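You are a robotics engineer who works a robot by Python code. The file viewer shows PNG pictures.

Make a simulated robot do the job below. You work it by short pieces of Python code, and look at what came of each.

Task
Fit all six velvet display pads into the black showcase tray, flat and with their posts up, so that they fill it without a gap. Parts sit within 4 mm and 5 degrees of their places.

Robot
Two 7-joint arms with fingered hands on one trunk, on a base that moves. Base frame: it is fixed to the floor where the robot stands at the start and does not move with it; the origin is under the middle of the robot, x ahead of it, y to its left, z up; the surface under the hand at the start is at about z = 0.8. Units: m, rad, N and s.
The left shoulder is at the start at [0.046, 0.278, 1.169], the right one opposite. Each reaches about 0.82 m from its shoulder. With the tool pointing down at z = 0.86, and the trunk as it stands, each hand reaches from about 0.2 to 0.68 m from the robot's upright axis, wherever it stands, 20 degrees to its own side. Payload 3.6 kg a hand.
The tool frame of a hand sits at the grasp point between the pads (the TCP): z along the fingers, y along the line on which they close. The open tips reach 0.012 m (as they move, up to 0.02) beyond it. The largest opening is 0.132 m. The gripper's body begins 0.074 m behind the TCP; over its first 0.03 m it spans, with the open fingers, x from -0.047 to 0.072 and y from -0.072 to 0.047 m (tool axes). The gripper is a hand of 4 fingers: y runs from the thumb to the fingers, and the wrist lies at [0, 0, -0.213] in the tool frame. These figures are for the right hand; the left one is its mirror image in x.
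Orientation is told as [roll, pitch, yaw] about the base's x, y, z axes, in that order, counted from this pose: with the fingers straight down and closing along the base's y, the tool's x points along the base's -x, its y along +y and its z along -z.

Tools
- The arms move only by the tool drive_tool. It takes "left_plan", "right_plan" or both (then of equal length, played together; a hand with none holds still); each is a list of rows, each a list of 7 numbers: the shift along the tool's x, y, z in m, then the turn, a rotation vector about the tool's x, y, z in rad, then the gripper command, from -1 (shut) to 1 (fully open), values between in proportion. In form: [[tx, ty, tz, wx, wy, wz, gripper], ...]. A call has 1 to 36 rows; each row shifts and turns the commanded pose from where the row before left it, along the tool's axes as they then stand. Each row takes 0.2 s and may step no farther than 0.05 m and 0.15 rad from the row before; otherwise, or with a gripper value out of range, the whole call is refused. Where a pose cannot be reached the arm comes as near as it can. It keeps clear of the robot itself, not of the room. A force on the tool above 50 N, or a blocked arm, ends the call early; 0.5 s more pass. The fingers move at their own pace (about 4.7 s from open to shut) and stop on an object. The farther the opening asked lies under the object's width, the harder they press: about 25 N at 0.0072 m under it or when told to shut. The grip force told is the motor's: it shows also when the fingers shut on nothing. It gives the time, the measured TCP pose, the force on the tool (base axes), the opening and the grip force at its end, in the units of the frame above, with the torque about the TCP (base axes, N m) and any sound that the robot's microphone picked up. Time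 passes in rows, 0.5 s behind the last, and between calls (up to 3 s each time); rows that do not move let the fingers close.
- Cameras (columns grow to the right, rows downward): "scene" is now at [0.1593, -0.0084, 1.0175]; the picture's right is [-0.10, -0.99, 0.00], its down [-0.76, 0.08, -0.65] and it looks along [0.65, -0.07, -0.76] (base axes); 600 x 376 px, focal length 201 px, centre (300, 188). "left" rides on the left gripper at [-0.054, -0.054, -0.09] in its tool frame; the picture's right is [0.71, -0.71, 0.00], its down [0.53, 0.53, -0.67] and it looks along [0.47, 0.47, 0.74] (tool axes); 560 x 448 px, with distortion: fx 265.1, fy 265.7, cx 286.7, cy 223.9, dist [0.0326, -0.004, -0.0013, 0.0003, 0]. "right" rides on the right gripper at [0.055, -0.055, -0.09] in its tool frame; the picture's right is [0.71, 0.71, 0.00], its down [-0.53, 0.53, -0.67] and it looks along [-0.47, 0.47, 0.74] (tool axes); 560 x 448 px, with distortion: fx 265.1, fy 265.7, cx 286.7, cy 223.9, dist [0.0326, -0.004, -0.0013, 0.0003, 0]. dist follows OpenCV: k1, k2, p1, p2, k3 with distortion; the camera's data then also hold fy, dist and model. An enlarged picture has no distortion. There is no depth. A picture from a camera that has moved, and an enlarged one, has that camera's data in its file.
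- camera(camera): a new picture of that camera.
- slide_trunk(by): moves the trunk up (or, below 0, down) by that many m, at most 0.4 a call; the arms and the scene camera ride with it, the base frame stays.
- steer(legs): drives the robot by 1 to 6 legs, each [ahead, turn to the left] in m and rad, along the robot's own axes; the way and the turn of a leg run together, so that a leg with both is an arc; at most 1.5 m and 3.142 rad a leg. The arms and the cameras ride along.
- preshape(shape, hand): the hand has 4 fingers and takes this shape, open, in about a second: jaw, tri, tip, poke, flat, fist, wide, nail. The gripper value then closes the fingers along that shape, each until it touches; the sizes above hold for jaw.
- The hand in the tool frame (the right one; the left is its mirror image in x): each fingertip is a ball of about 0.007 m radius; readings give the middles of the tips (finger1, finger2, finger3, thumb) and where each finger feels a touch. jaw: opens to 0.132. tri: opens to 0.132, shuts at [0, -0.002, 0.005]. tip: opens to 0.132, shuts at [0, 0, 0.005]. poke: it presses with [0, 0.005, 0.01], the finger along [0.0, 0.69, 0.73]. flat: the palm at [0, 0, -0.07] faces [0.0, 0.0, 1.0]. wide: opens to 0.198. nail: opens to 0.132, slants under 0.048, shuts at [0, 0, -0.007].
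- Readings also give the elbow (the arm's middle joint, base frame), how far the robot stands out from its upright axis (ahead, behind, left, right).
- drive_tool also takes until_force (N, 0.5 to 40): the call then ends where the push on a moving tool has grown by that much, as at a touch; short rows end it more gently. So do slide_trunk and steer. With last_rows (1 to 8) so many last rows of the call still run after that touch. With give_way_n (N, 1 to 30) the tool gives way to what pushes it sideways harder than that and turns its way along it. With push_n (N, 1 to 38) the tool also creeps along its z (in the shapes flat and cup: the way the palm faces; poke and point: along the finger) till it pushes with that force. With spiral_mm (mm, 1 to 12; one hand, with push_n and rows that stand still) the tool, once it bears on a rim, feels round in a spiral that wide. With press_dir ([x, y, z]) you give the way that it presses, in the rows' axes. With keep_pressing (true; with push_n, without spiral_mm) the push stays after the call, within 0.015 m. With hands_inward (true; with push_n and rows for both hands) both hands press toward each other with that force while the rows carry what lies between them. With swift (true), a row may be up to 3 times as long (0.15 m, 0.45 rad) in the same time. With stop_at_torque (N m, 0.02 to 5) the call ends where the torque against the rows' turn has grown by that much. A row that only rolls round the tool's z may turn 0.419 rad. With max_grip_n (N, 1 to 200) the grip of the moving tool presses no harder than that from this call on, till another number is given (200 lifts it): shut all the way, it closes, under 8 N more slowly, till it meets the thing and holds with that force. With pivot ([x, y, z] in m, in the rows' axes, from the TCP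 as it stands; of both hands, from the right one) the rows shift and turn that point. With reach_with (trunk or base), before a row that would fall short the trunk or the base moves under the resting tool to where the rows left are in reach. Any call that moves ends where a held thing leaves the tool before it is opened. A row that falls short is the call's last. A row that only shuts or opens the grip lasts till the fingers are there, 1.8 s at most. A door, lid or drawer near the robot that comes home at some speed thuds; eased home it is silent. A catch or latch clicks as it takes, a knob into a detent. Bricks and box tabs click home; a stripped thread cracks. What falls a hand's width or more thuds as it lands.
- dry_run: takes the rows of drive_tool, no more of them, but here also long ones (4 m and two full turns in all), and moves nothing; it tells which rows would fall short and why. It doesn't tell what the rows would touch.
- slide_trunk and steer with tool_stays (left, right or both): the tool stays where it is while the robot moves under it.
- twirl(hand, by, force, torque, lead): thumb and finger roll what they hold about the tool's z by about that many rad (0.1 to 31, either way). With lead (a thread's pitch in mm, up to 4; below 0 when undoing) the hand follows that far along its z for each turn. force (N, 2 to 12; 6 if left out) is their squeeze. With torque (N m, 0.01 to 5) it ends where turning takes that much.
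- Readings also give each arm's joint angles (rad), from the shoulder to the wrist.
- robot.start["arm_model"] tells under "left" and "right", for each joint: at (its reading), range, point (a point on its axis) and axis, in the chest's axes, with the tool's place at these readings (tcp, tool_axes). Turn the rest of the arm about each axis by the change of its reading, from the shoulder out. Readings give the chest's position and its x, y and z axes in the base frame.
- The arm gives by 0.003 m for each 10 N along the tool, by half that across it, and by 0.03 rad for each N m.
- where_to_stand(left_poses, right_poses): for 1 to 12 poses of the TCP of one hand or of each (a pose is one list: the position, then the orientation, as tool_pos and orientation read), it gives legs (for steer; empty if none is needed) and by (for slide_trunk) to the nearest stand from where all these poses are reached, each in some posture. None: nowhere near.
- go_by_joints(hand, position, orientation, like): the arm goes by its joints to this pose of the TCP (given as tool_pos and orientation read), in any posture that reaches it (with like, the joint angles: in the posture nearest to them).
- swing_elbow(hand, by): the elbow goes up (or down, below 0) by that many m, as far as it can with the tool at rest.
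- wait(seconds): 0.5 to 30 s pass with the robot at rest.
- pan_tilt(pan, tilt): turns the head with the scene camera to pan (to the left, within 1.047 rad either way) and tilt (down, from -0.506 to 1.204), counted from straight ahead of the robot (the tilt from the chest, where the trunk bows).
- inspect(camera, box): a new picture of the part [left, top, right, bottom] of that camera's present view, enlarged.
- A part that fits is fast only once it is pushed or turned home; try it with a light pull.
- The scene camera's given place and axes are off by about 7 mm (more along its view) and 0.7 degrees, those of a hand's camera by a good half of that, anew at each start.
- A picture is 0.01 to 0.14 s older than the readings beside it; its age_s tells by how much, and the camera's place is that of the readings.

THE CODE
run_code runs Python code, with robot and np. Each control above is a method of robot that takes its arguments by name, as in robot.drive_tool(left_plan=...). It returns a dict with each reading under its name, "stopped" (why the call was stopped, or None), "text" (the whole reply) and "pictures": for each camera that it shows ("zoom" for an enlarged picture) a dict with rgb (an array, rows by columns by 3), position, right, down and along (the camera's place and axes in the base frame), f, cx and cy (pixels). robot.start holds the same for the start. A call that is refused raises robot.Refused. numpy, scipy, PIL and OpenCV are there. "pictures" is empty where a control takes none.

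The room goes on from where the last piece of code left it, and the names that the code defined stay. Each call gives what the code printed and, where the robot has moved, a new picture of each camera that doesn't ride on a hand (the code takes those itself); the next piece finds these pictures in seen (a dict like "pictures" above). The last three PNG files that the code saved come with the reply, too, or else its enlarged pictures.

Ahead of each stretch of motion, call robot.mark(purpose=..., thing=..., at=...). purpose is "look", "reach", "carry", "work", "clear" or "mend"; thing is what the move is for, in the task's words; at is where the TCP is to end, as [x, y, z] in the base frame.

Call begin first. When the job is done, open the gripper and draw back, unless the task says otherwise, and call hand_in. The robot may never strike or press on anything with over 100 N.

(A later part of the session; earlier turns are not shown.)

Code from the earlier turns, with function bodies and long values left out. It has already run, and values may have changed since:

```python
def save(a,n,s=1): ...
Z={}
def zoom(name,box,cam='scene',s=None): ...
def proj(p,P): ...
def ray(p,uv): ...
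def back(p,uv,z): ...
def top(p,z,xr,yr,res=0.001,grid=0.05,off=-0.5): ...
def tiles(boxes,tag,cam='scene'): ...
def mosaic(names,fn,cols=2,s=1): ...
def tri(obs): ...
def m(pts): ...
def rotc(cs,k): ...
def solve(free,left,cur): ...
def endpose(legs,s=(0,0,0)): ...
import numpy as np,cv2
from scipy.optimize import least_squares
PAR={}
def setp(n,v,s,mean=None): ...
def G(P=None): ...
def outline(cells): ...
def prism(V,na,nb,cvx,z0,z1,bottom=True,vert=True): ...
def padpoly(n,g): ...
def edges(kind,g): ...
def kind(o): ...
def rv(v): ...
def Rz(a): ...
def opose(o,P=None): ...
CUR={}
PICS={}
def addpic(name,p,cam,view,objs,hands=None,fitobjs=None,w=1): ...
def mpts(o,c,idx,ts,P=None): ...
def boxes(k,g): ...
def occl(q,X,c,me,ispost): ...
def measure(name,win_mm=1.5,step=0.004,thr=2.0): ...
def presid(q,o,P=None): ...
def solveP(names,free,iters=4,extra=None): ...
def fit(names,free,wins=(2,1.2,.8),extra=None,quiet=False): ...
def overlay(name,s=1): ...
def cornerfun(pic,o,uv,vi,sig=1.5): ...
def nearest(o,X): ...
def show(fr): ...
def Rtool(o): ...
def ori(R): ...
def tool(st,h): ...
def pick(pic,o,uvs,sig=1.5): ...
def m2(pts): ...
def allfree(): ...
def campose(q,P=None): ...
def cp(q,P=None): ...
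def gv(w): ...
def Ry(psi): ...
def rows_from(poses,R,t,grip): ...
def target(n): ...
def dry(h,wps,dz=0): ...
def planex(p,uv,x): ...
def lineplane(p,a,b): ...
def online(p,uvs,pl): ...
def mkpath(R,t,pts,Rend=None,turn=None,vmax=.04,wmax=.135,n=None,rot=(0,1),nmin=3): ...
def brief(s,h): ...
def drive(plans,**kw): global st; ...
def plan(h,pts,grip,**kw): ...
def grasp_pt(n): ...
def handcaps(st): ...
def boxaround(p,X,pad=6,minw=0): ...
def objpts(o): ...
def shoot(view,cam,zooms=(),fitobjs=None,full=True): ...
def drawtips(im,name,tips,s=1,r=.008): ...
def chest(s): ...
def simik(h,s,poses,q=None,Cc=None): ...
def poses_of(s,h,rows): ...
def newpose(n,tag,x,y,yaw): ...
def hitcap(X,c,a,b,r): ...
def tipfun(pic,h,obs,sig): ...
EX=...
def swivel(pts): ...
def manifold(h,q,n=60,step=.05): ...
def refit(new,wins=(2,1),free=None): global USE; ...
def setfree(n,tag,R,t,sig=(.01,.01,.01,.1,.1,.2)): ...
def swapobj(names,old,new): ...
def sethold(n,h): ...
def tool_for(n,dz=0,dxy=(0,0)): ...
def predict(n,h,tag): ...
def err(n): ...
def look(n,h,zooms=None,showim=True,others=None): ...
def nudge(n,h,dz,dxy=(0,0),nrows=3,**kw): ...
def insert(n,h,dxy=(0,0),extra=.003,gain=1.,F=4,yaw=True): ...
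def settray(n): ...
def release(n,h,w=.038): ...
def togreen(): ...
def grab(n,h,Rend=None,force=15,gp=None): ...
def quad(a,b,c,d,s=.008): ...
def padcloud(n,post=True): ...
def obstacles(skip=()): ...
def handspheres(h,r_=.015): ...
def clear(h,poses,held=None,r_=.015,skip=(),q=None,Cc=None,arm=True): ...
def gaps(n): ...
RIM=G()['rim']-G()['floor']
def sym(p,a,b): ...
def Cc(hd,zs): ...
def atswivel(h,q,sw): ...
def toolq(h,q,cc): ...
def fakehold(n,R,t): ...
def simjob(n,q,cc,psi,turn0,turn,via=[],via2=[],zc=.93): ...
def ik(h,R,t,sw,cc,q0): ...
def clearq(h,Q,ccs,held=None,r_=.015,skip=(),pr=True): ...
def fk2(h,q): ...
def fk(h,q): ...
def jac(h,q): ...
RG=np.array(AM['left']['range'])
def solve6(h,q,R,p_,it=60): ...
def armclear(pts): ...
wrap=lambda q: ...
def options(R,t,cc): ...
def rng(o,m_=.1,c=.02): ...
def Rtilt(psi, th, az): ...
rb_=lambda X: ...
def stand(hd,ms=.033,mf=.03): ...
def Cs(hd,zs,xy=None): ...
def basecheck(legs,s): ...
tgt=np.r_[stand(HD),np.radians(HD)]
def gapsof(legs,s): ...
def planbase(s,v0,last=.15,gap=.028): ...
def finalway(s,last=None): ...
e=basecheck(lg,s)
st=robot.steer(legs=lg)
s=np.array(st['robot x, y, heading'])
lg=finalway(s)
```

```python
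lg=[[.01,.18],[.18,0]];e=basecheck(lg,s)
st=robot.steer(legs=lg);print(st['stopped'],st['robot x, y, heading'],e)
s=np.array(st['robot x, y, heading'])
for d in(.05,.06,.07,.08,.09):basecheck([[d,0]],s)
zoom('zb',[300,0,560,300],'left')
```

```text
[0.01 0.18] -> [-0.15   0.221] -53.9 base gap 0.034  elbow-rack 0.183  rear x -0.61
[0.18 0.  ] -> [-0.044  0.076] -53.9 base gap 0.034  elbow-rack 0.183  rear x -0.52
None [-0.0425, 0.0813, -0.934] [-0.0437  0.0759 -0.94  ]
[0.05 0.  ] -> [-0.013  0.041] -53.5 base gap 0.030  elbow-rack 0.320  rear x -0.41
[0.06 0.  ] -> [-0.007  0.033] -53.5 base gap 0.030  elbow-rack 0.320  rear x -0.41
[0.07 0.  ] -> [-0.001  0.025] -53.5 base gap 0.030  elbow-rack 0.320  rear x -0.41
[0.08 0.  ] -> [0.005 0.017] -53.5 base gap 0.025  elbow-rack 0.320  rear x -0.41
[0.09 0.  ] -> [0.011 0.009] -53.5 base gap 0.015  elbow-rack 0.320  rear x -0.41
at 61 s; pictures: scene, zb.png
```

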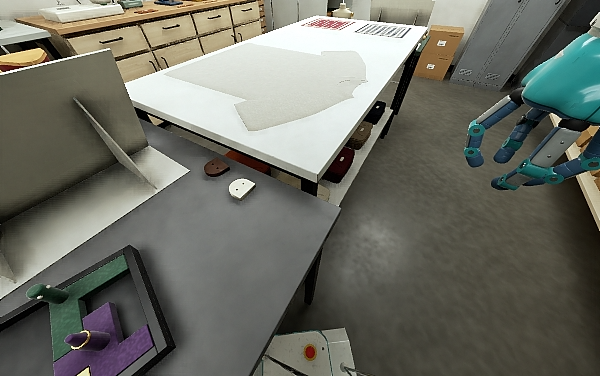

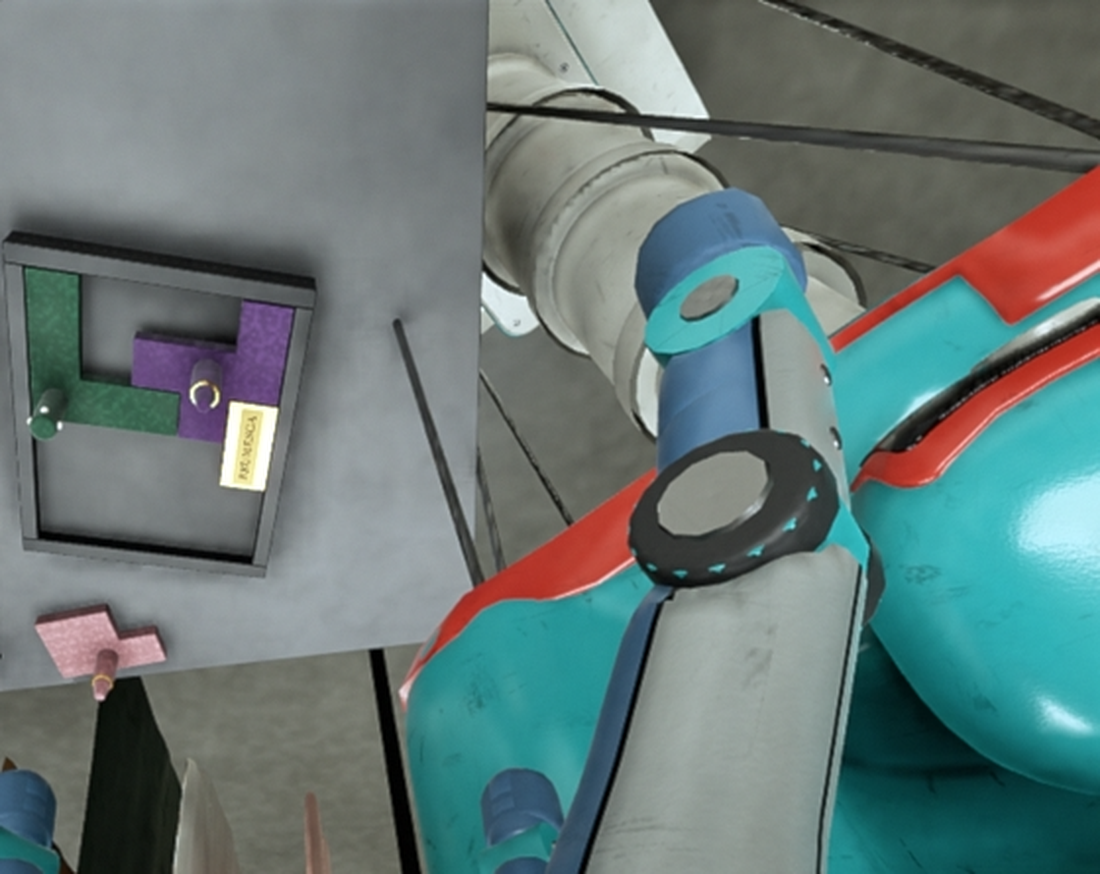

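```python
st=robot.steer(legs=[[.068,0]]);print(st['stopped'],st['robot x, y, heading'])
robot.mark(purpose='look',thing='black showcase tray',at=list(st['left_tool_pos']))
st=robot.pan_tilt(pan=1.047,tilt=0.9);print(st['text'])
n1=shoot('J','scene',['tray','pink','red','cream'],fitobjs=[CUR[x] for x in CUR if x!='blue'],full=False)
n2=shoot('L5','left',['tray','pink'],fitobjs=[CUR[x] for x in ('tray','pink','purple','green')],full=False)
print(PICS['J']['p']['position'])
mosaic([overlay(n) for n in n1+n2],'za.png',3)
```

```text
None [-0.0006, 0.0255, -0.937]
clock: 64.2
left_tool_pos: [0.2557, -0.115, 1.2525]
left_orientation: [-0.001, 0.002, -0.938]
left_contact_force: [-0.3, 0.4, -0.4]
left_wrist_torque: [0.0, 0.02, 0.02]
left_finger_gap: 0.1321
left_finger_force: 0.1
left_shape: jaw
left_fingertips: [[-0.0733, 0.0008, 0.0056], [0.0, 0.0732, 0.0045], [0.0727, -0.0001, 0.0051], [0.0, -0.0731, 0.0046]]
left_joint angles: [1.684, 0.871, -0.925, 2.26, -1.086, 1.737, 0.262]
left_elbow: [0.507, 0.0131, 1.406]
right_tool_pos: [-0.0458, -0.3789, 0.9988]
right_orientation: [0.001, -0.009, -0.073]
right_contact_force: [-0.1, 0.3, 0.1]
right_wrist_torque: [0.0, 0.01, -0.01]
right_finger_gap: 0.038
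right_finger_force: 0.1
right_shape: jaw
right_fingertips: [[0.0255, -0.0002, 0.0052], [-0.0001, 0.0269, 0.0052], [-0.0263, -0.0009, 0.0049], [-0.0004, -0.0258, 0.0048]]
right_joint angles: [1.183, 1.306, -1.497, 2.395, 1.293, -1.244, -1.058]
right_elbow: [-0.3051, -0.467, 1.3097]
trunk travel left (down, up): [-0.57, 0.106]
robot x, y, heading: [-0.0006, 0.0256, -0.937]
stands out: [0.384, 0.261, 0.47, 0.606]
chest position: [-0.0009, 0.0231, 1.2929]
chest axes: [[0.5912, -0.8065, -0.0035], [0.8065, 0.5912, 0.0], [0.0021, -0.0029, 1.0]]
head pan, tilt: [1.047, 0.899]
stops so far: 1
[ 0.1227 -0.0276  1.156 ]
at 64 s; pictures: scene, za.png
```

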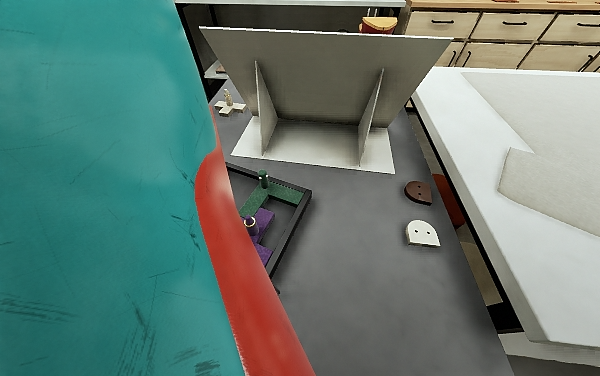

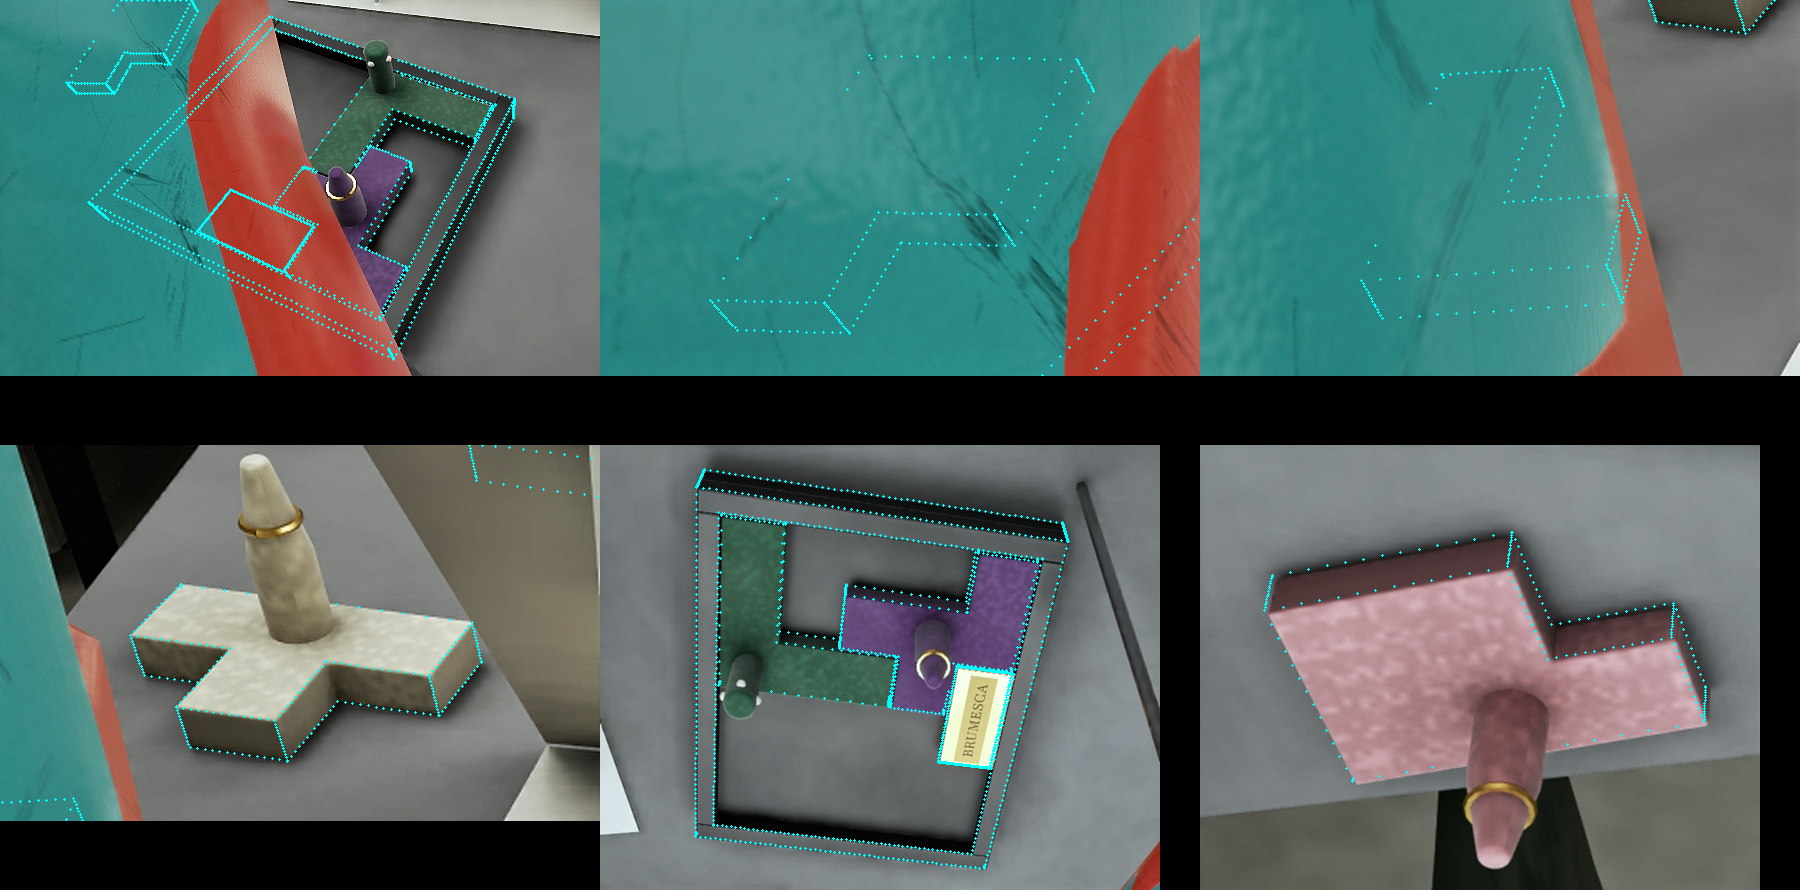

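```python
pl=lineplane(Z['zb'],np.array((480,585))*560/1100,np.array((1100,170))*560/1100)
C,c=chest(st);c_prev=c-np.array([.042,-.056,0]);pl=(pl[0],pl[1]+c-c_prev)
E_=online(cp('J'),[(224,165),(245,230),(270,280),(314,376)],pl);print((E_-c)@C,(cp('J')['position']-c)@C)
CHEST=[(176,-5),(205,90),(218,112),(226,165),(236,205),(272,280),(318,380),(-300,380),(-300,-5)]
CH_DIR=ray(PICS['J']['p'],CHEST)@PICS['J']['R'];CH_POLY=(CH_DIR[:,:2]/CH_DIR[:,2:]).astype(np.float32)
_occl=occl
def occl(q,X,c,me,ispost):
    out=_occl(q,X,c,me,ispost);s_=PICS[q['view']].get('st') if q['view'] in PICS else None
    if q['cam']=='scene' and s_ is not None and s_['head pan, tilt'][0]>.9:
        d=(X-c)@campose(q)[0];out|=np.array([cv2.pointPolygonTest(CH_POLY,(float(a/z),float(b/z)),True)>-.02 for a,b,z in d])
    return out
refit([n1[0],n1[3]]+n2);show(['m_left','m_scene','tray@0','red@0','pink@0','cream@0','blue@0']);err('purple');err('green')
q0=np.array(st['left_joint angles']);XY=c[:2];HD=np.degrees(st['robot x, y, heading'][2])
def run(P,q,cc,held=None,r_=.015,skip=(),label=''):
    o=simik('left',st,P,q=q,Cc=cc);Q=np.array([x[0] for x in o]);ac=np.array([armclear(x[1]) for x in o])
    res=clearq('left',Q,cc,held,r_,skip,pr=False)
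    print(label,len(P),'sign %.3f rack %.3f'%tuple(ac.min(0)),'mg',np.minimum(Q-RG[:,0],RG[:,1]-Q).min(0).round(2),'err %.3f'%max(x[2] for x in o),'dq %.2f'%np.abs(np.diff(np.r_[[q],Q],axis=0)).max(),'sw %.0f'%swivel(o[-1][1]),'q',Q[-1].round(2),{k:v[0] for k,v in res.items() if v[0]<.03 and k[:3]!='arm'})
    return Q[-1]
for zs in(1.36,1.39,1.41):
  for psi in(-80,-120,170):
    print('==',zs,psi);cc=Cs(HD,zs,XY);R,t=toolq('left',q0,cc);gp=grasp_pt('red')
    q=run(mkpath(R,t,[[.33,-.1,.96],[.39,.12,.93],[.47,.27,.92],gp+[0,0,.075],gp+[0,0,.05]],Rend=Ry(psi),turn=psi-HD,rot=(0,.8)),q0,cc,r_=.035,label='reach red')
    q=run([(Ry(psi),gp+[0,0,.025]),(Ry(psi),gp)],q,cc,skip=['red'],label='down')
    fakehold('red',Ry(psi),gp);Rg,tg=tool_for('red',RIM+.005)
    q=run(mkpath(Ry(psi),gp,[gp+[0,0,.05],gp+[0,0,.09],[.40,.24,.93],[tg[0],tg[1],.93],tg+[0,0,.03],tg],Rend=Rg,turn=151 if psi<0 else -209,rot=(.25,.85)),q,cc,'red',label='carry')
```

```text
[[ 0.1193  0.1409 -0.2046]
 [ 0.1159  0.1037 -0.2087]
 [ 0.1169  0.0805 -0.2074]
 [ 0.1171  0.0524 -0.207 ]] [ 0.1166  0.0588 -0.1334]
J_0 {'tray@0': (210, 0.07), 'purple@T3': (57, 0.11), 'green@T8': (113, 0.19)} [-0.     -0.      0.0003  0.0002 -0.0003  0.0001]
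J_3 {'cream@0': (87, 0.17)} [-0.     -0.      0.0003  0.0002 -0.0003  0.0001]
L5_0 {'tray@0': (488, 0.27), 'purple@T3': (115, 0.17), 'green@T8': (111, 0.16)} [-0.0001 -0.     -0.0004  0.0003 -0.0001  0.0005]
L5_1 {'pink@0': (122, 0.1)} [-0.0001 -0.     -0.0004  0.0003 -0.0001  0.0005]
m_left [ 0.     -0.0011 -0.0038  0.0061  0.0011  0.0022 -0.0024  0.0018 -0.0031] +- [0.6 1.1 1.5 2.2 1.6 1.6 2.1 1.  1.9]
m_scene [ 0.0073  0.0045 -0.0078  0.0106 -0.0026  0.001  -0.0023  0.0027 -0.0036] +- [0.5 1.  1.4 1.3 1.3 1.5 1.4 0.5 1.3]
tray@0 [ 0.3203  0.1078 -0.     -0.     -0.     -0.3006] +- [0.4 0.3 0.  0.  0.  1.8]
red@0 [ 0.5392  0.3017  0.     -0.      0.      0.2093] +- [0.8 0.7 0.  0.  0.  2. ]
pink@0 [ 0.4177  0.3206  0.      0.     -0.      0.0769] +- [0.7 0.6 0.  0.  0.  1.9]
cream@0 [ 0.7221  0.2695 -0.      0.     -0.     -0.1319] +- [0.9 0.9 0.  0.  0.  2.1]
blue@0 [ 0.8966  0.2294 -0.     -0.      0.     -0.1485] +- [1.  1.1 0.  0.  0.  2.7]
purple err mm (tray axes) [0.19 0.1  1.07] rot deg [-0.2   0.2  -0.07] corner dx 0.13 0.25 dy 0.04 0.16 dz 0.8 1.4 sd [0.1 0.1 0.2 1.6 1.6 0.8]
green err mm (tray axes) [0.07 0.25 0.03] rot deg [-0.02 -0.14  0.3 ] corner dx -0.01 0.51 dy -0.19 0.33 dz -0.2 0.1 sd [0.1 0.1 0.2 1.7 1.7 1.3]
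== 1.36 -80
reach red 22 sign 0.055 rack 0.056 mg [1.31 0.69 0.62 0.05 0.24 0.28 1.41] err 0.000 dq 0.34 sw 11 q [ 0.55  1.77 -1.95  1.84 -1.94  0.16 -1.57] {'hand-red': 0.025}
down 2 sign 0.052 rack 0.073 mg [1.57 0.88 0.66 0.74 0.76 1.87 1.55] err 0.000 dq 0.12 sw 8 q [ 0.42  1.61 -1.86  1.7  -2.1   0.13 -1.38] {}
carry 27 sign 0.052 rack 0.054 mg [1.6  0.66 0.57 0.   0.06 0.66 0.93] err 0.004 dq 0.42 sw 93 q [ 0.48  1.02 -1.43  2.23 -2.54  1.27  2.04] {'hand-tray': 0.028, 'pad-tray': 0.005, 'pad-purple': 0.005, 'hand-green': 0.029, 'pad-green': 0.006}
== 1.36 -120
reach red 23 sign 0.055 rack 0.057 mg [1.31 0.69 0.53 0.05 0.23 0.28 0.74] err 0.000 dq 0.34 sw 10 q [ 0.62  1.76 -2.03  1.84 -1.96  0.15 -2.24] {'hand-red': 0.025}
down 2 sign 0.052 rack 0.076 mg [1.61 0.88 0.59 0.74 0.72 1.88 0.9 ] err 0.000 dq 0.14 sw 8 q [ 0.45  1.61 -1.91  1.7  -2.15  0.12 -2.03] {}
carry 27 sign 0.052 rack 0.054 mg [1.65 0.66 0.46 0.   0.04 0.69 0.65] err 0.004 dq 0.42 sw 90 q [ 0.53  1.03 -1.49  2.23 -2.53  1.24  1.38] {'hand-tray': 0.028, 'pad-tray': 0.005, 'hand-purple': 0.029, 'pad-purple': 0.005, 'hand-green': 0.029, 'pad-green': 0.006}
== 1.36 170
reach red 36 sign 0.055 rack 0.014 mg [0.38 0.75 1.15 0.05 0.4  0.29 0.  ] err 0.000 dq 0.29 sw 28 q [-0.6   1.69 -0.6   1.82 -1.8   0.4   2.53] {'hand-red': 0.025}
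down 2 sign 0.052 rack 0.001 mg [0.61 0.98 1.92 0.76 0.99 1.53 0.49] err 0.000 dq 0.10 sw 37 q [-0.49  1.49 -0.64  1.68 -1.87  0.48  2.47] {}
carry 35 sign 0.051 rack 0.003 mg [0.29 0.68 1.33 0.   0.3  0.57 0.  ] err 0.000 dq 0.42 sw 102 q [ 0.31  0.99 -1.24  2.22 -2.55  1.35 -0.01] {'hand-tray': 0.028, 'pad-tray': 0.005, 'hand-purple': 0.027, 'pad-purple': 0.005, 'hand-green': 0.027, 'pad-green': 0.006}
== 1.39 -80
reach red 23 sign 0.055 rack 0.065 mg [1.31 0.8  0.44 0.07 0.17 0.28 1.77] err 0.000 dq 0.24 sw 6 q [ 0.63  1.65 -2.1   1.76 -2.26  0.1  -1.2 ] {'hand-red': 0.025}
down 2 sign 0.052 rack 0.087 mg [1.6  0.98 0.57 0.83 0.54 1.92 1.85] err 0.000 dq 0.11 sw 5 q [ 0.45  1.51 -1.94  1.59 -2.32  0.08 -1.12] {}
carry 27 sign 0.052 rack 0.060 mg [1.43 0.76 0.33 0.09 0.03 0.64 1.08] err 0.000 dq 0.30 sw 101 q [ 0.3   0.95 -1.27  2.12 -2.59  1.29  1.89] {'hand-tray': 0.028, 'pad-tray': 0.005, 'pad-purple': 0.005, 'hand-green': 0.029, 'pad-green': 0.006}
== 1.39 -120
reach red 23 sign 0.055 rack 0.068 mg [1.31 0.8  0.37 0.07 0.14 0.28 1.19] err 0.000 dq 0.21 sw 4 q [ 0.67  1.65 -2.15  1.75 -2.36  0.08 -1.79] {'hand-red': 0.025}
down 2 sign 0.052 rack 0.090 mg [1.62 0.99 0.53 0.84 0.45 1.93 1.26] err 0.000 dq 0.12 sw 4 q [ 0.47  1.5  -1.97  1.59 -2.42  0.07 -1.72] {}
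carry 27 sign 0.052 rack 0.063 mg [1.49 0.77 0.24 0.09 0.01 0.66 1.13] err 0.000 dq 0.27 sw 99 q [ 0.34  0.96 -1.32  2.12 -2.58  1.26  1.23] {'hand-tray': 0.028, 'pad-tray': 0.005, 'hand-purple': 0.029, 'pad-purple': 0.005, 'hand-green': 0.029, 'pad-green': 0.006}
== 1.39 170
reach red 37 sign 0.055 rack -0.006 mg [0.42 0.91 1.14 0.07 0.37 0.29 0.  ] err 0.000 dq 0.22 sw 35 q [-0.55  1.55 -0.59  1.74 -1.85  0.47  2.49] {'hand-red': 0.025}
down 2 sign 0.052 rack -0.001 mg [0.65 1.1  1.91 0.85 0.97 1.49 0.55] err 0.000 dq 0.09 sw 41 q [-0.45  1.38 -0.65  1.58 -1.89  0.51  2.41] {}
carry 35 sign 0.051 rack -0.001 mg [0.4  0.86 1.22 0.09 0.25 0.67 0.1 ] err 0.000 dq 0.30 sw 98 q [ 0.36  0.96 -1.34  2.12 -2.58  1.25  0.03] {'hand-tray': 0.028, 'pad-tray': 0.005, 'hand-purple': 0.027, 'pad-purple': 0.005, 'hand-green': 0.027, 'pad-green': 0.006}
== 1.41 -80
reach red 24 sign 0.055 rack 0.071 mg [1.31 0.86 0.45 0.08 0.11 0.28 2.02] err 0.000 dq 0.17 sw 4 q [ 0.59  1.59 -2.08  1.69 -2.47  0.08 -0.97] {'hand-red': 0.025}
down 2 sign 0.052 rack 0.094 mg [1.59 1.05 0.56 0.9  0.37 1.94 2.06] err 0.000 dq 0.09 sw 3 q [ 0.44  1.44 -1.96  1.52 -2.49  0.05 -0.93] {}
carry 27 sign 0.052 rack 0.061 mg [1.32 0.83 0.36 0.15 0.02 0.64 1.16] err 0.000 dq 0.23 sw 107 q [ 0.21  0.89 -1.18  2.05 -2.63  1.28  1.8 ] {'hand-tray': 0.028, 'pad-tray': 0.005, 'pad-purple': 0.005, 'hand-green': 0.029, 'pad-green': 0.006}
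== 1.41 -120
reach red 24 sign 0.055 rack 0.075 mg [1.31 0.87 0.41 0.08 0.07 0.28 1.45] err 0.000 dq 0.14 sw 3 q [ 0.61  1.58 -2.12  1.69 -2.59  0.07 -1.54] {'hand-red': 0.025}
down 2 sign 0.052 rack 0.096 mg [1.6  1.05 0.53 0.9  0.25 1.94 1.48] err 0.000 dq 0.10 sw 2 q [ 0.45  1.43 -1.98  1.52 -2.61  0.05 -1.51] {}
carry 27 sign 0.052 rack 0.066 mg [1.39 0.84 0.31 0.15 0.   0.67 1.42] err 0.001 dq 0.20 sw 103 q [ 0.26  0.91 -1.25  2.05 -2.62  1.26  1.15] {'hand-tray': 0.028, 'pad-tray': 0.005, 'hand-purple': 0.029, 'pad-purple': 0.005, 'hand-green': 0.029, 'pad-green': 0.006}
== 1.41 170
reach red 37 sign 0.055 rack -0.010 mg [0.5  0.98 1.14 0.07 0.34 0.29 0.  ] err 0.000 dq 0.21 sw 36 q [-0.48  1.49 -0.66  1.68 -1.87  0.47  2.48] {'hand-red': 0.025}
down 2 sign 0.052 rack 0.002 mg [0.72 1.16 1.86 0.92 0.97 1.51 0.57] err 0.000 dq 0.09 sw 41 q [-0.39  1.33 -0.71  1.5  -1.89  0.5   2.38] {}
carry 35 sign 0.051 rack -0.001 mg [0.49 0.94 1.14 0.16 0.21 0.74 0.14] err 0.000 dq 0.28 sw 95 q [ 0.4   0.94 -1.42  2.05 -2.6   1.19  0.06] {'hand-tray': 0.028, 'pad-tray': 0.005, 'hand-purple': 0.027, 'pad-purple': 0.005, 'hand-green': 0.027, 'pad-green': 0.006}
at 64 s; pictures: none, as the robot has not moved
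```

```python
robot.mark(purpose='look',thing='black showcase tray',at=list(st['left_tool_pos']))
st=robot.pan_tilt(pan=0.45,tilt=0.95)
gp=grasp_pt('red');robot.mark(purpose='reach',thing='dark red velvet display pad',at=gp.tolist())
st=robot.slide_trunk(by=0.08);print(st['stopped'])
def check(rows,held=None,r_=.015,skip=()):
    q=run(poses_of(st,'left',rows),np.array(st['left_joint angles']),chest(st),held,r_,skip)
    d=robot.dry_run(left_plan=rows);print(d['text'].split('\n')[0]);return 'every row' in d['text']
rows=plan('left',[[.36,-.13,.97],[.40,.05,.93],[.43,.2,.92]],gv(.05),Rend=Ry(-80))
if check(rows,r_=.05):
    drive({'left':rows})
    fo=[CUR[x] for x in ('tray','pink','purple','green','red')]
    n1=shoot('K','scene',['tray'],fitobjs=fo[:1]+fo[2:4],full=False);n2=shoot('L6','left',fitobjs=fo)
    mosaic([overlay(n,1.4) for n in n1+n2],'za.png')
```

```text
None
 20 sign 0.065 rack 0.068 mg [1.4  0.9  1.   0.14 0.22 0.18 2.23] err 0.000 dq 0.12 sw 27 q [ 0.3   1.67 -1.57  2.27 -2.65  0.65 -0.77] {}
every row is in reach
left stopped: None | pos [0.4318 0.1993 0.9212] rpy [  0.     0.17 -79.98] F [0.1, -0.4, 0.9] T [-0.01, 0.01, -0.03] gap 0.0499 grip 0.1
   q [0.309, 1.665, -1.569, 2.267, -2.639, 0.653, -0.773] elbow [0.5089, 0.3343, 1.3804] chest [-0.0017, 0.0247, 1.3724] out [0.35, 0.261, 0.663, 0.608]
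at 72 s; pictures: scene, za.png
```

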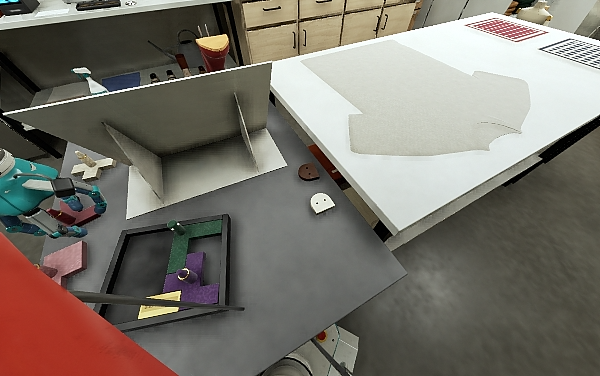

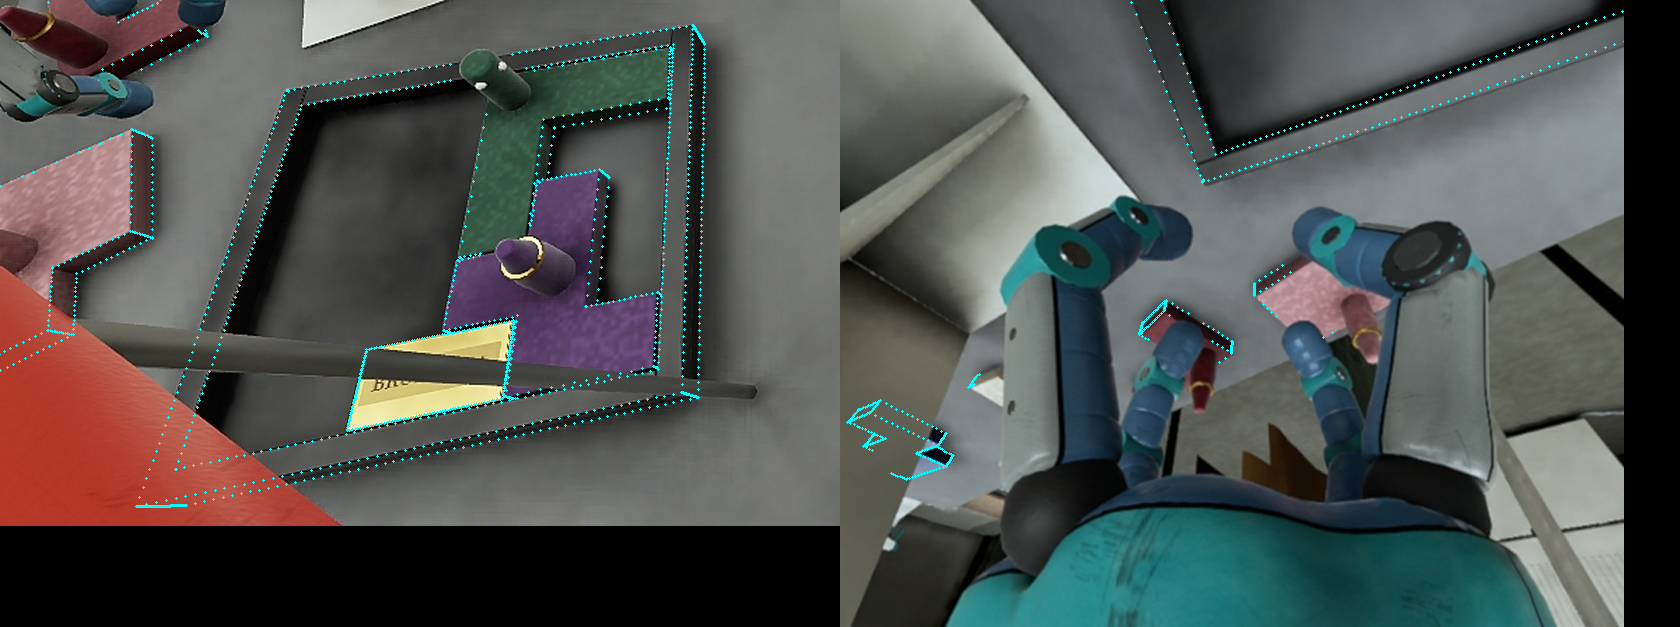

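```python
def normpoly(name,pts):
    d=ray(PICS[name]['p'],pts)@PICS[name]['R'];return (d[:,:2]/d[:,2:]).astype(np.float32)
MASKS={1.047:[CH_POLY],.45:[normpoly('K',[(-20,215),(185,380),(-20,380)]),normpoly('K',[(60,289),(246,306),(246,312),(60,302)])]}
def occl(q,X,c,me,ispost):
    out=_occl(q,X,c,me,ispost);s_=PICS[q['view']].get('st') if q['view'] in PICS else None
    if q['cam']=='scene' and s_ is not None:
        for pan,polys in MASKS.items():
            if abs(s_['head pan, tilt'][0]-pan)<.03:
                d=(X-c)@campose(q)[0]
                for P_ in polys: out|=np.array([cv2.pointPolygonTest(P_,(float(a/z),float(b/z)),True)>-.01 for a,b,z in d])
    return out
refit(n1+n2)
gp=grasp_pt('red')
rows=plan('left',[[.48,.28,.92],gp+[0,0,.075],gp+[0,0,.05]],gv(.045),Rend=Ry(-80),vmax=.03)
if check(rows,r_=.033):
    drive({'left':rows})
    n2=shoot('L7','left',[(130,0,430,240)],fitobjs=['red@0']);mosaic([overlay(n,1.4) for n in n2],'za.png')
```

```text
K_0 {'tray@0': (412, 0.2), 'purple@T3': (94, 0.15), 'green@T8': (117, 0.27)} [ 0.0004 -0.0002 -0.0001 -0.0003  0.0005  0.0002]
L6 {'tray@0': (116, 0.4), 'pink@0': (31, 0.05), 'red@0': (51, 0.22)} [-0.0004 -0.0003 -0.0005  0.0008 -0.0003  0.0007]
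 8 sign 0.053 rack 0.056 mg [1.43 0.79 0.68 0.27 0.23 1.39 1.53] err 0.000 dq 0.27 sw 10 q [ 0.45  1.67 -1.88  1.76 -2.04  0.14 -1.46] {'hand-red': 0.023}
every row is in reach
left stopped: None | pos [0.5389 0.302  0.8845] rpy [ -0.11   0.17 -79.98] F [-0.3, -0.3, 0.1] T [-0.03, 0.0, 0.0] gap 0.0434 grip 0.1
   q [0.504, 1.672, -1.943, 1.759, -2.091, 0.127, -1.393] elbow [0.5115, 0.3217, 1.3897] chest [-0.0016, 0.0247, 1.3722] out [0.35, 0.261, 0.667, 0.608]
at 74 s; pictures: scene, za.png
```

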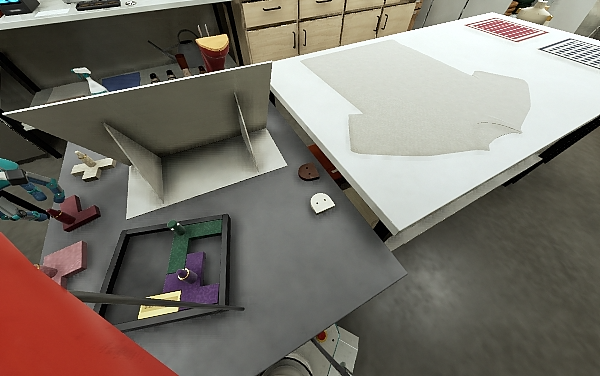

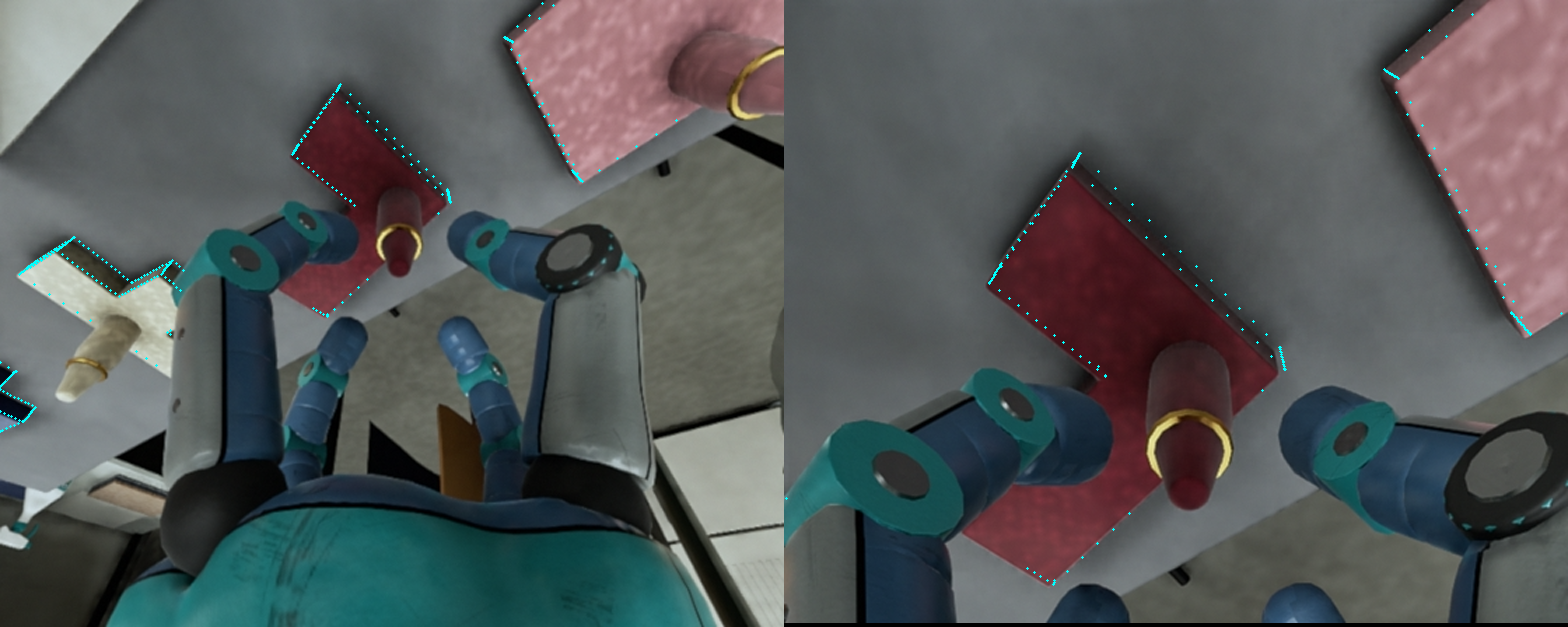

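```python
for nm in n2: PICS[nm]['fit']=['red@0','pink@0','cream@0']
EX.append(tipfun('L7','left',{0:np.array((331,236))/1.4,1:np.array((346,338))/1.4,2:np.array((459,337))/1.4,3:np.array((475,238))/1.4},1.5))
refit(n2,wins=(3,1.5,1));show(['m_left','red@0','tray@0','geom']);print([f().round(1) for f,d in EX])
grab('red','left',Ry(-80),force=18)
```

```text
L7 {'red@0': (75, 0.08), 'pink@0': (43, 0.16), 'cream@0': (65, 0.18)} [ 0.0004 -0.0005  0.0002  0.0009  0.0014 -0.0007]
L7_0 {'red@0': (75, 0.08), 'pink@0': (37, 0.14)} [ 0.0004 -0.0005  0.0002  0.0009  0.0014 -0.0007]
m_left [-0.0006 -0.0017 -0.0047  0.0059  0.0001  0.003  -0.0011  0.0009 -0.0034] +- [0.4 1.  1.3 1.7 1.1 1.  1.6 0.9 1.5]
red@0 [ 0.5403  0.3018  0.     -0.      0.      0.2074] +- [0.4 0.4 0.  0.  0.  1.2]
tray@0 [ 0.3209  0.1079 -0.     -0.     -0.     -0.3019] +- [0.2 0.2 0.  0.  0.  0.9]
geom [ 0.0341  0.001   0.0131  0.0099  0.0859  0.103   0.0112  0.0254  0.0251  0.0007  0.7982 -0.0003  0.0113  0.0091] +- [0.  0.  0.1 0.  0.1 0.1 0.  0.1 0.1 0.  1.5 0.1 0.  0. ]
[array([ 0.5, -0.1,  0.8, -0.2, -0.8, -0.4, -0.1,  1.1]), array([ 0.3, -0.1,  1.7,  0.2,  1.5,  1.3]), array([ 0.5,  0.3,  0.4, -0.6,  0. ,  1.2, -1.3, -0.6])]
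left stopped: None | pos [0.5414 0.3015 0.8364] rpy [  0.52  -0.23 -79.81] F [-0.6, -0.3, -0.2] T [0.0, 0.02, 0.0] gap 0.0141 grip 17.7
   q [0.361, 1.522, -1.82, 1.597, -2.173, 0.108, -1.302] elbow [0.5116, 0.32, 1.3367] chest [-0.0017, 0.0246, 1.3722] out [0.35, 0.261, 0.665, 0.608]
[[-0.0124, 0.0003, 0.0056], [-0.0001, 0.0147, 0.0047], [0.0145, -0.0008, 0.0051], [0.0004, -0.012, 0.0049]] [[-0.0092, 0.0009, 0.005], [-0.0003, 0.0109, 0.0064], [0.0108, 0.0007, 0.005], [0.0015, -0.0089, 0.0053]]
H19 {'red@g': (42, 0.17)}
H19_0 {'red@g': (42, 0.12)}
[ 0.0024  0.0005 -0.      0.     -0.     -0.002 ]
in hand [0.0007 0.0011 0.0382] axis [-0.004  0.009 -1.   ] yaw 88.42
at 77 s; pictures: scene, za.png
```

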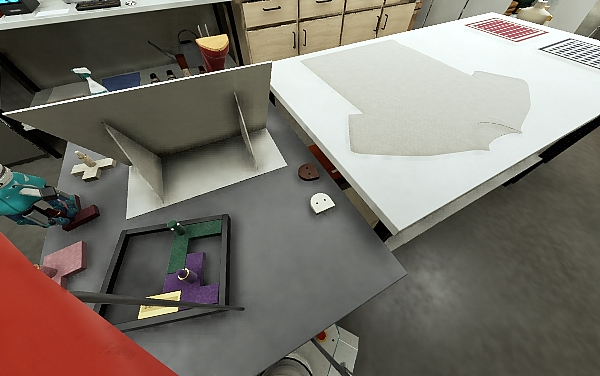

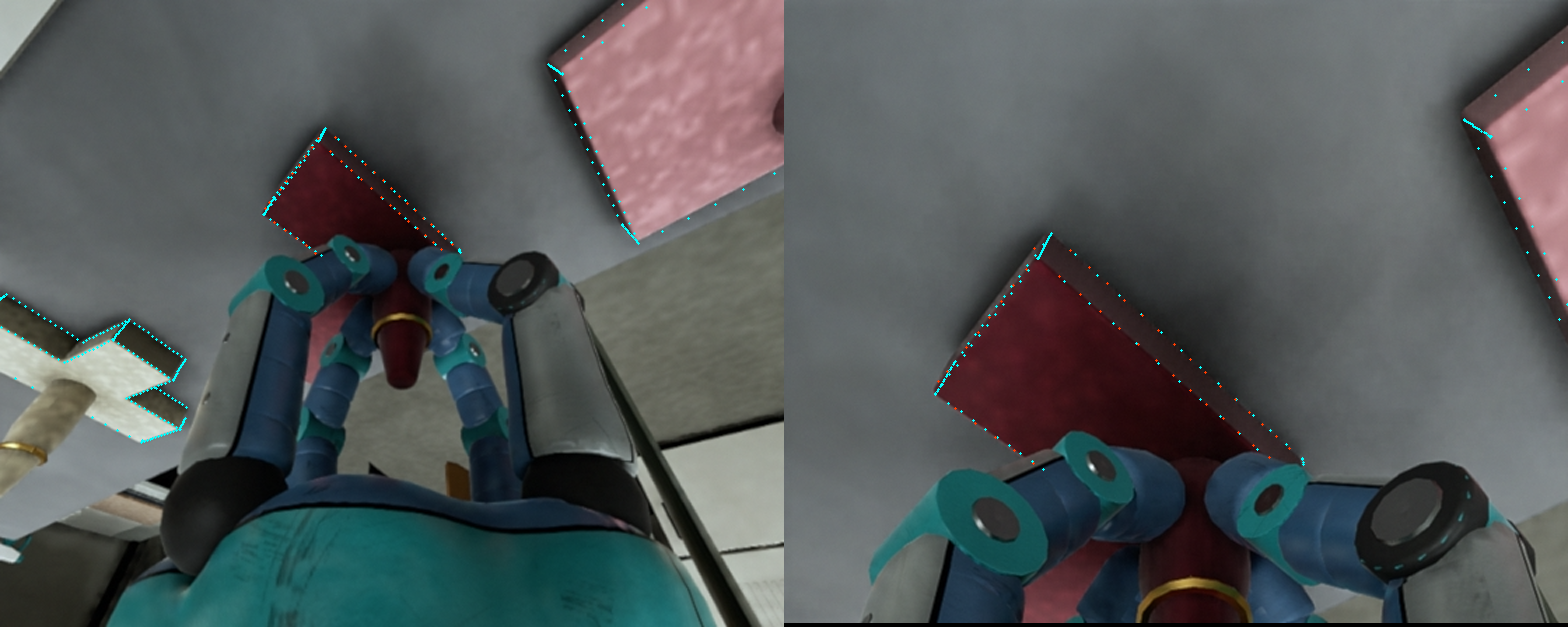

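```python
_addpic=addpic
def addpic(name,p,cam,view,objs,hands=None,fitobjs=None,w=1):
    if 'v_'+view not in PAR and cam!='scene':setp('v_'+view,np.zeros(6),[.001]*3+[.002]*3)
    _addpic(name,p,cam,view,objs,hands,fitobjs,w)
Rg,tg=tool_for('red',RIM+.007);R,t=tool(st,'left')
rows=plan('left',[t+[0,0,.04],t+[-.01,0,.075],[.43,.235,.925],[.39,.06,.93],[tg[0],tg[1],.93],tg+[0,0,.03],tg],-1,Rend=Rg,turn=151,rot=(.25,.85))
if check(rows,'red'):
    robot.mark(purpose='carry',thing='dark red velvet display pad',at=tool_for('red')[1].tolist())
    drive({'left':rows});nn=look('red','left');gaps('red')
```

```text
27 sign 0.052 rack 0.053 mg [1.3  0.79 0.72 0.18 0.2  0.55 1.21] err 0.000 dq 0.26 sw 110 q [ 0.16  0.9  -1.08  2.12 -2.6   1.37  1.76] {'pad-tray': 0.007, 'pad-purple': 0.006, 'pad-green': 0.008}
every row is in reach
left stopped: None | pos [0.3275 0.0168 0.8695] rpy [ 0.57  0.06 70.65] F [0.7, 0.0, -1.0] T [-0.01, 0.02, 0.02] gap 0.0142 grip 18.3
   q [0.154, 0.904, -1.077, 2.128, -2.595, 1.365, 1.754] elbow [0.4545, 0.2619, 1.1654] chest [-0.0016, 0.0245, 1.3721] out [0.351, 0.261, 0.581, 0.608]
   S20_0 {'red': (82, 0.16), 'tray': (97, 0.05), 'purple': (39, 0.11), 'green': (28, 0.18)} [ 0.3 -0.1 -0.3 -0.3  0.2 -0.1]
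   S20_1 {'red': (82, 0.21), 'tray': (343, 0.2), 'purple': (54, 0.1), 'green': (28, 0.39)} [ 0.3 -0.1 -0.3 -0.3  0.2 -0.1]
   H20 {'red': (43, 0.12), 'tray': (123, 0.18), 'purple': (40, 0.55), 'green': (76, 0.12)} [ 0.2 -0.7 -1.2 -0.9  2.4 -0.5]
   H20_0 {'red': (43, 0.09), 'tray': (44, 0.19), 'purple': (21, 0.15), 'green': (68, 0.28)} [ 0.2 -0.7 -1.2 -0.9  2.4 -0.5]
red err mm (tray axes) [-0.36  0.64 21.44] rot deg [ 1.99  0.07 -1.01] corner dx -0.65 0.52 dy 0.32 2.14 dz 20.9 23.2 sd [0.1 0.1 0.2 4.8 5.3 1.9]
in hand [-0.0005 -0.0007  0.0385] axis [ 0.0357  0.0078 -0.9993] yaw 88.96
  gaps red {'right': 2.08, 'purple': 0.03, 'green': 1.14}
at 83 s; pictures: scene, za.png
```

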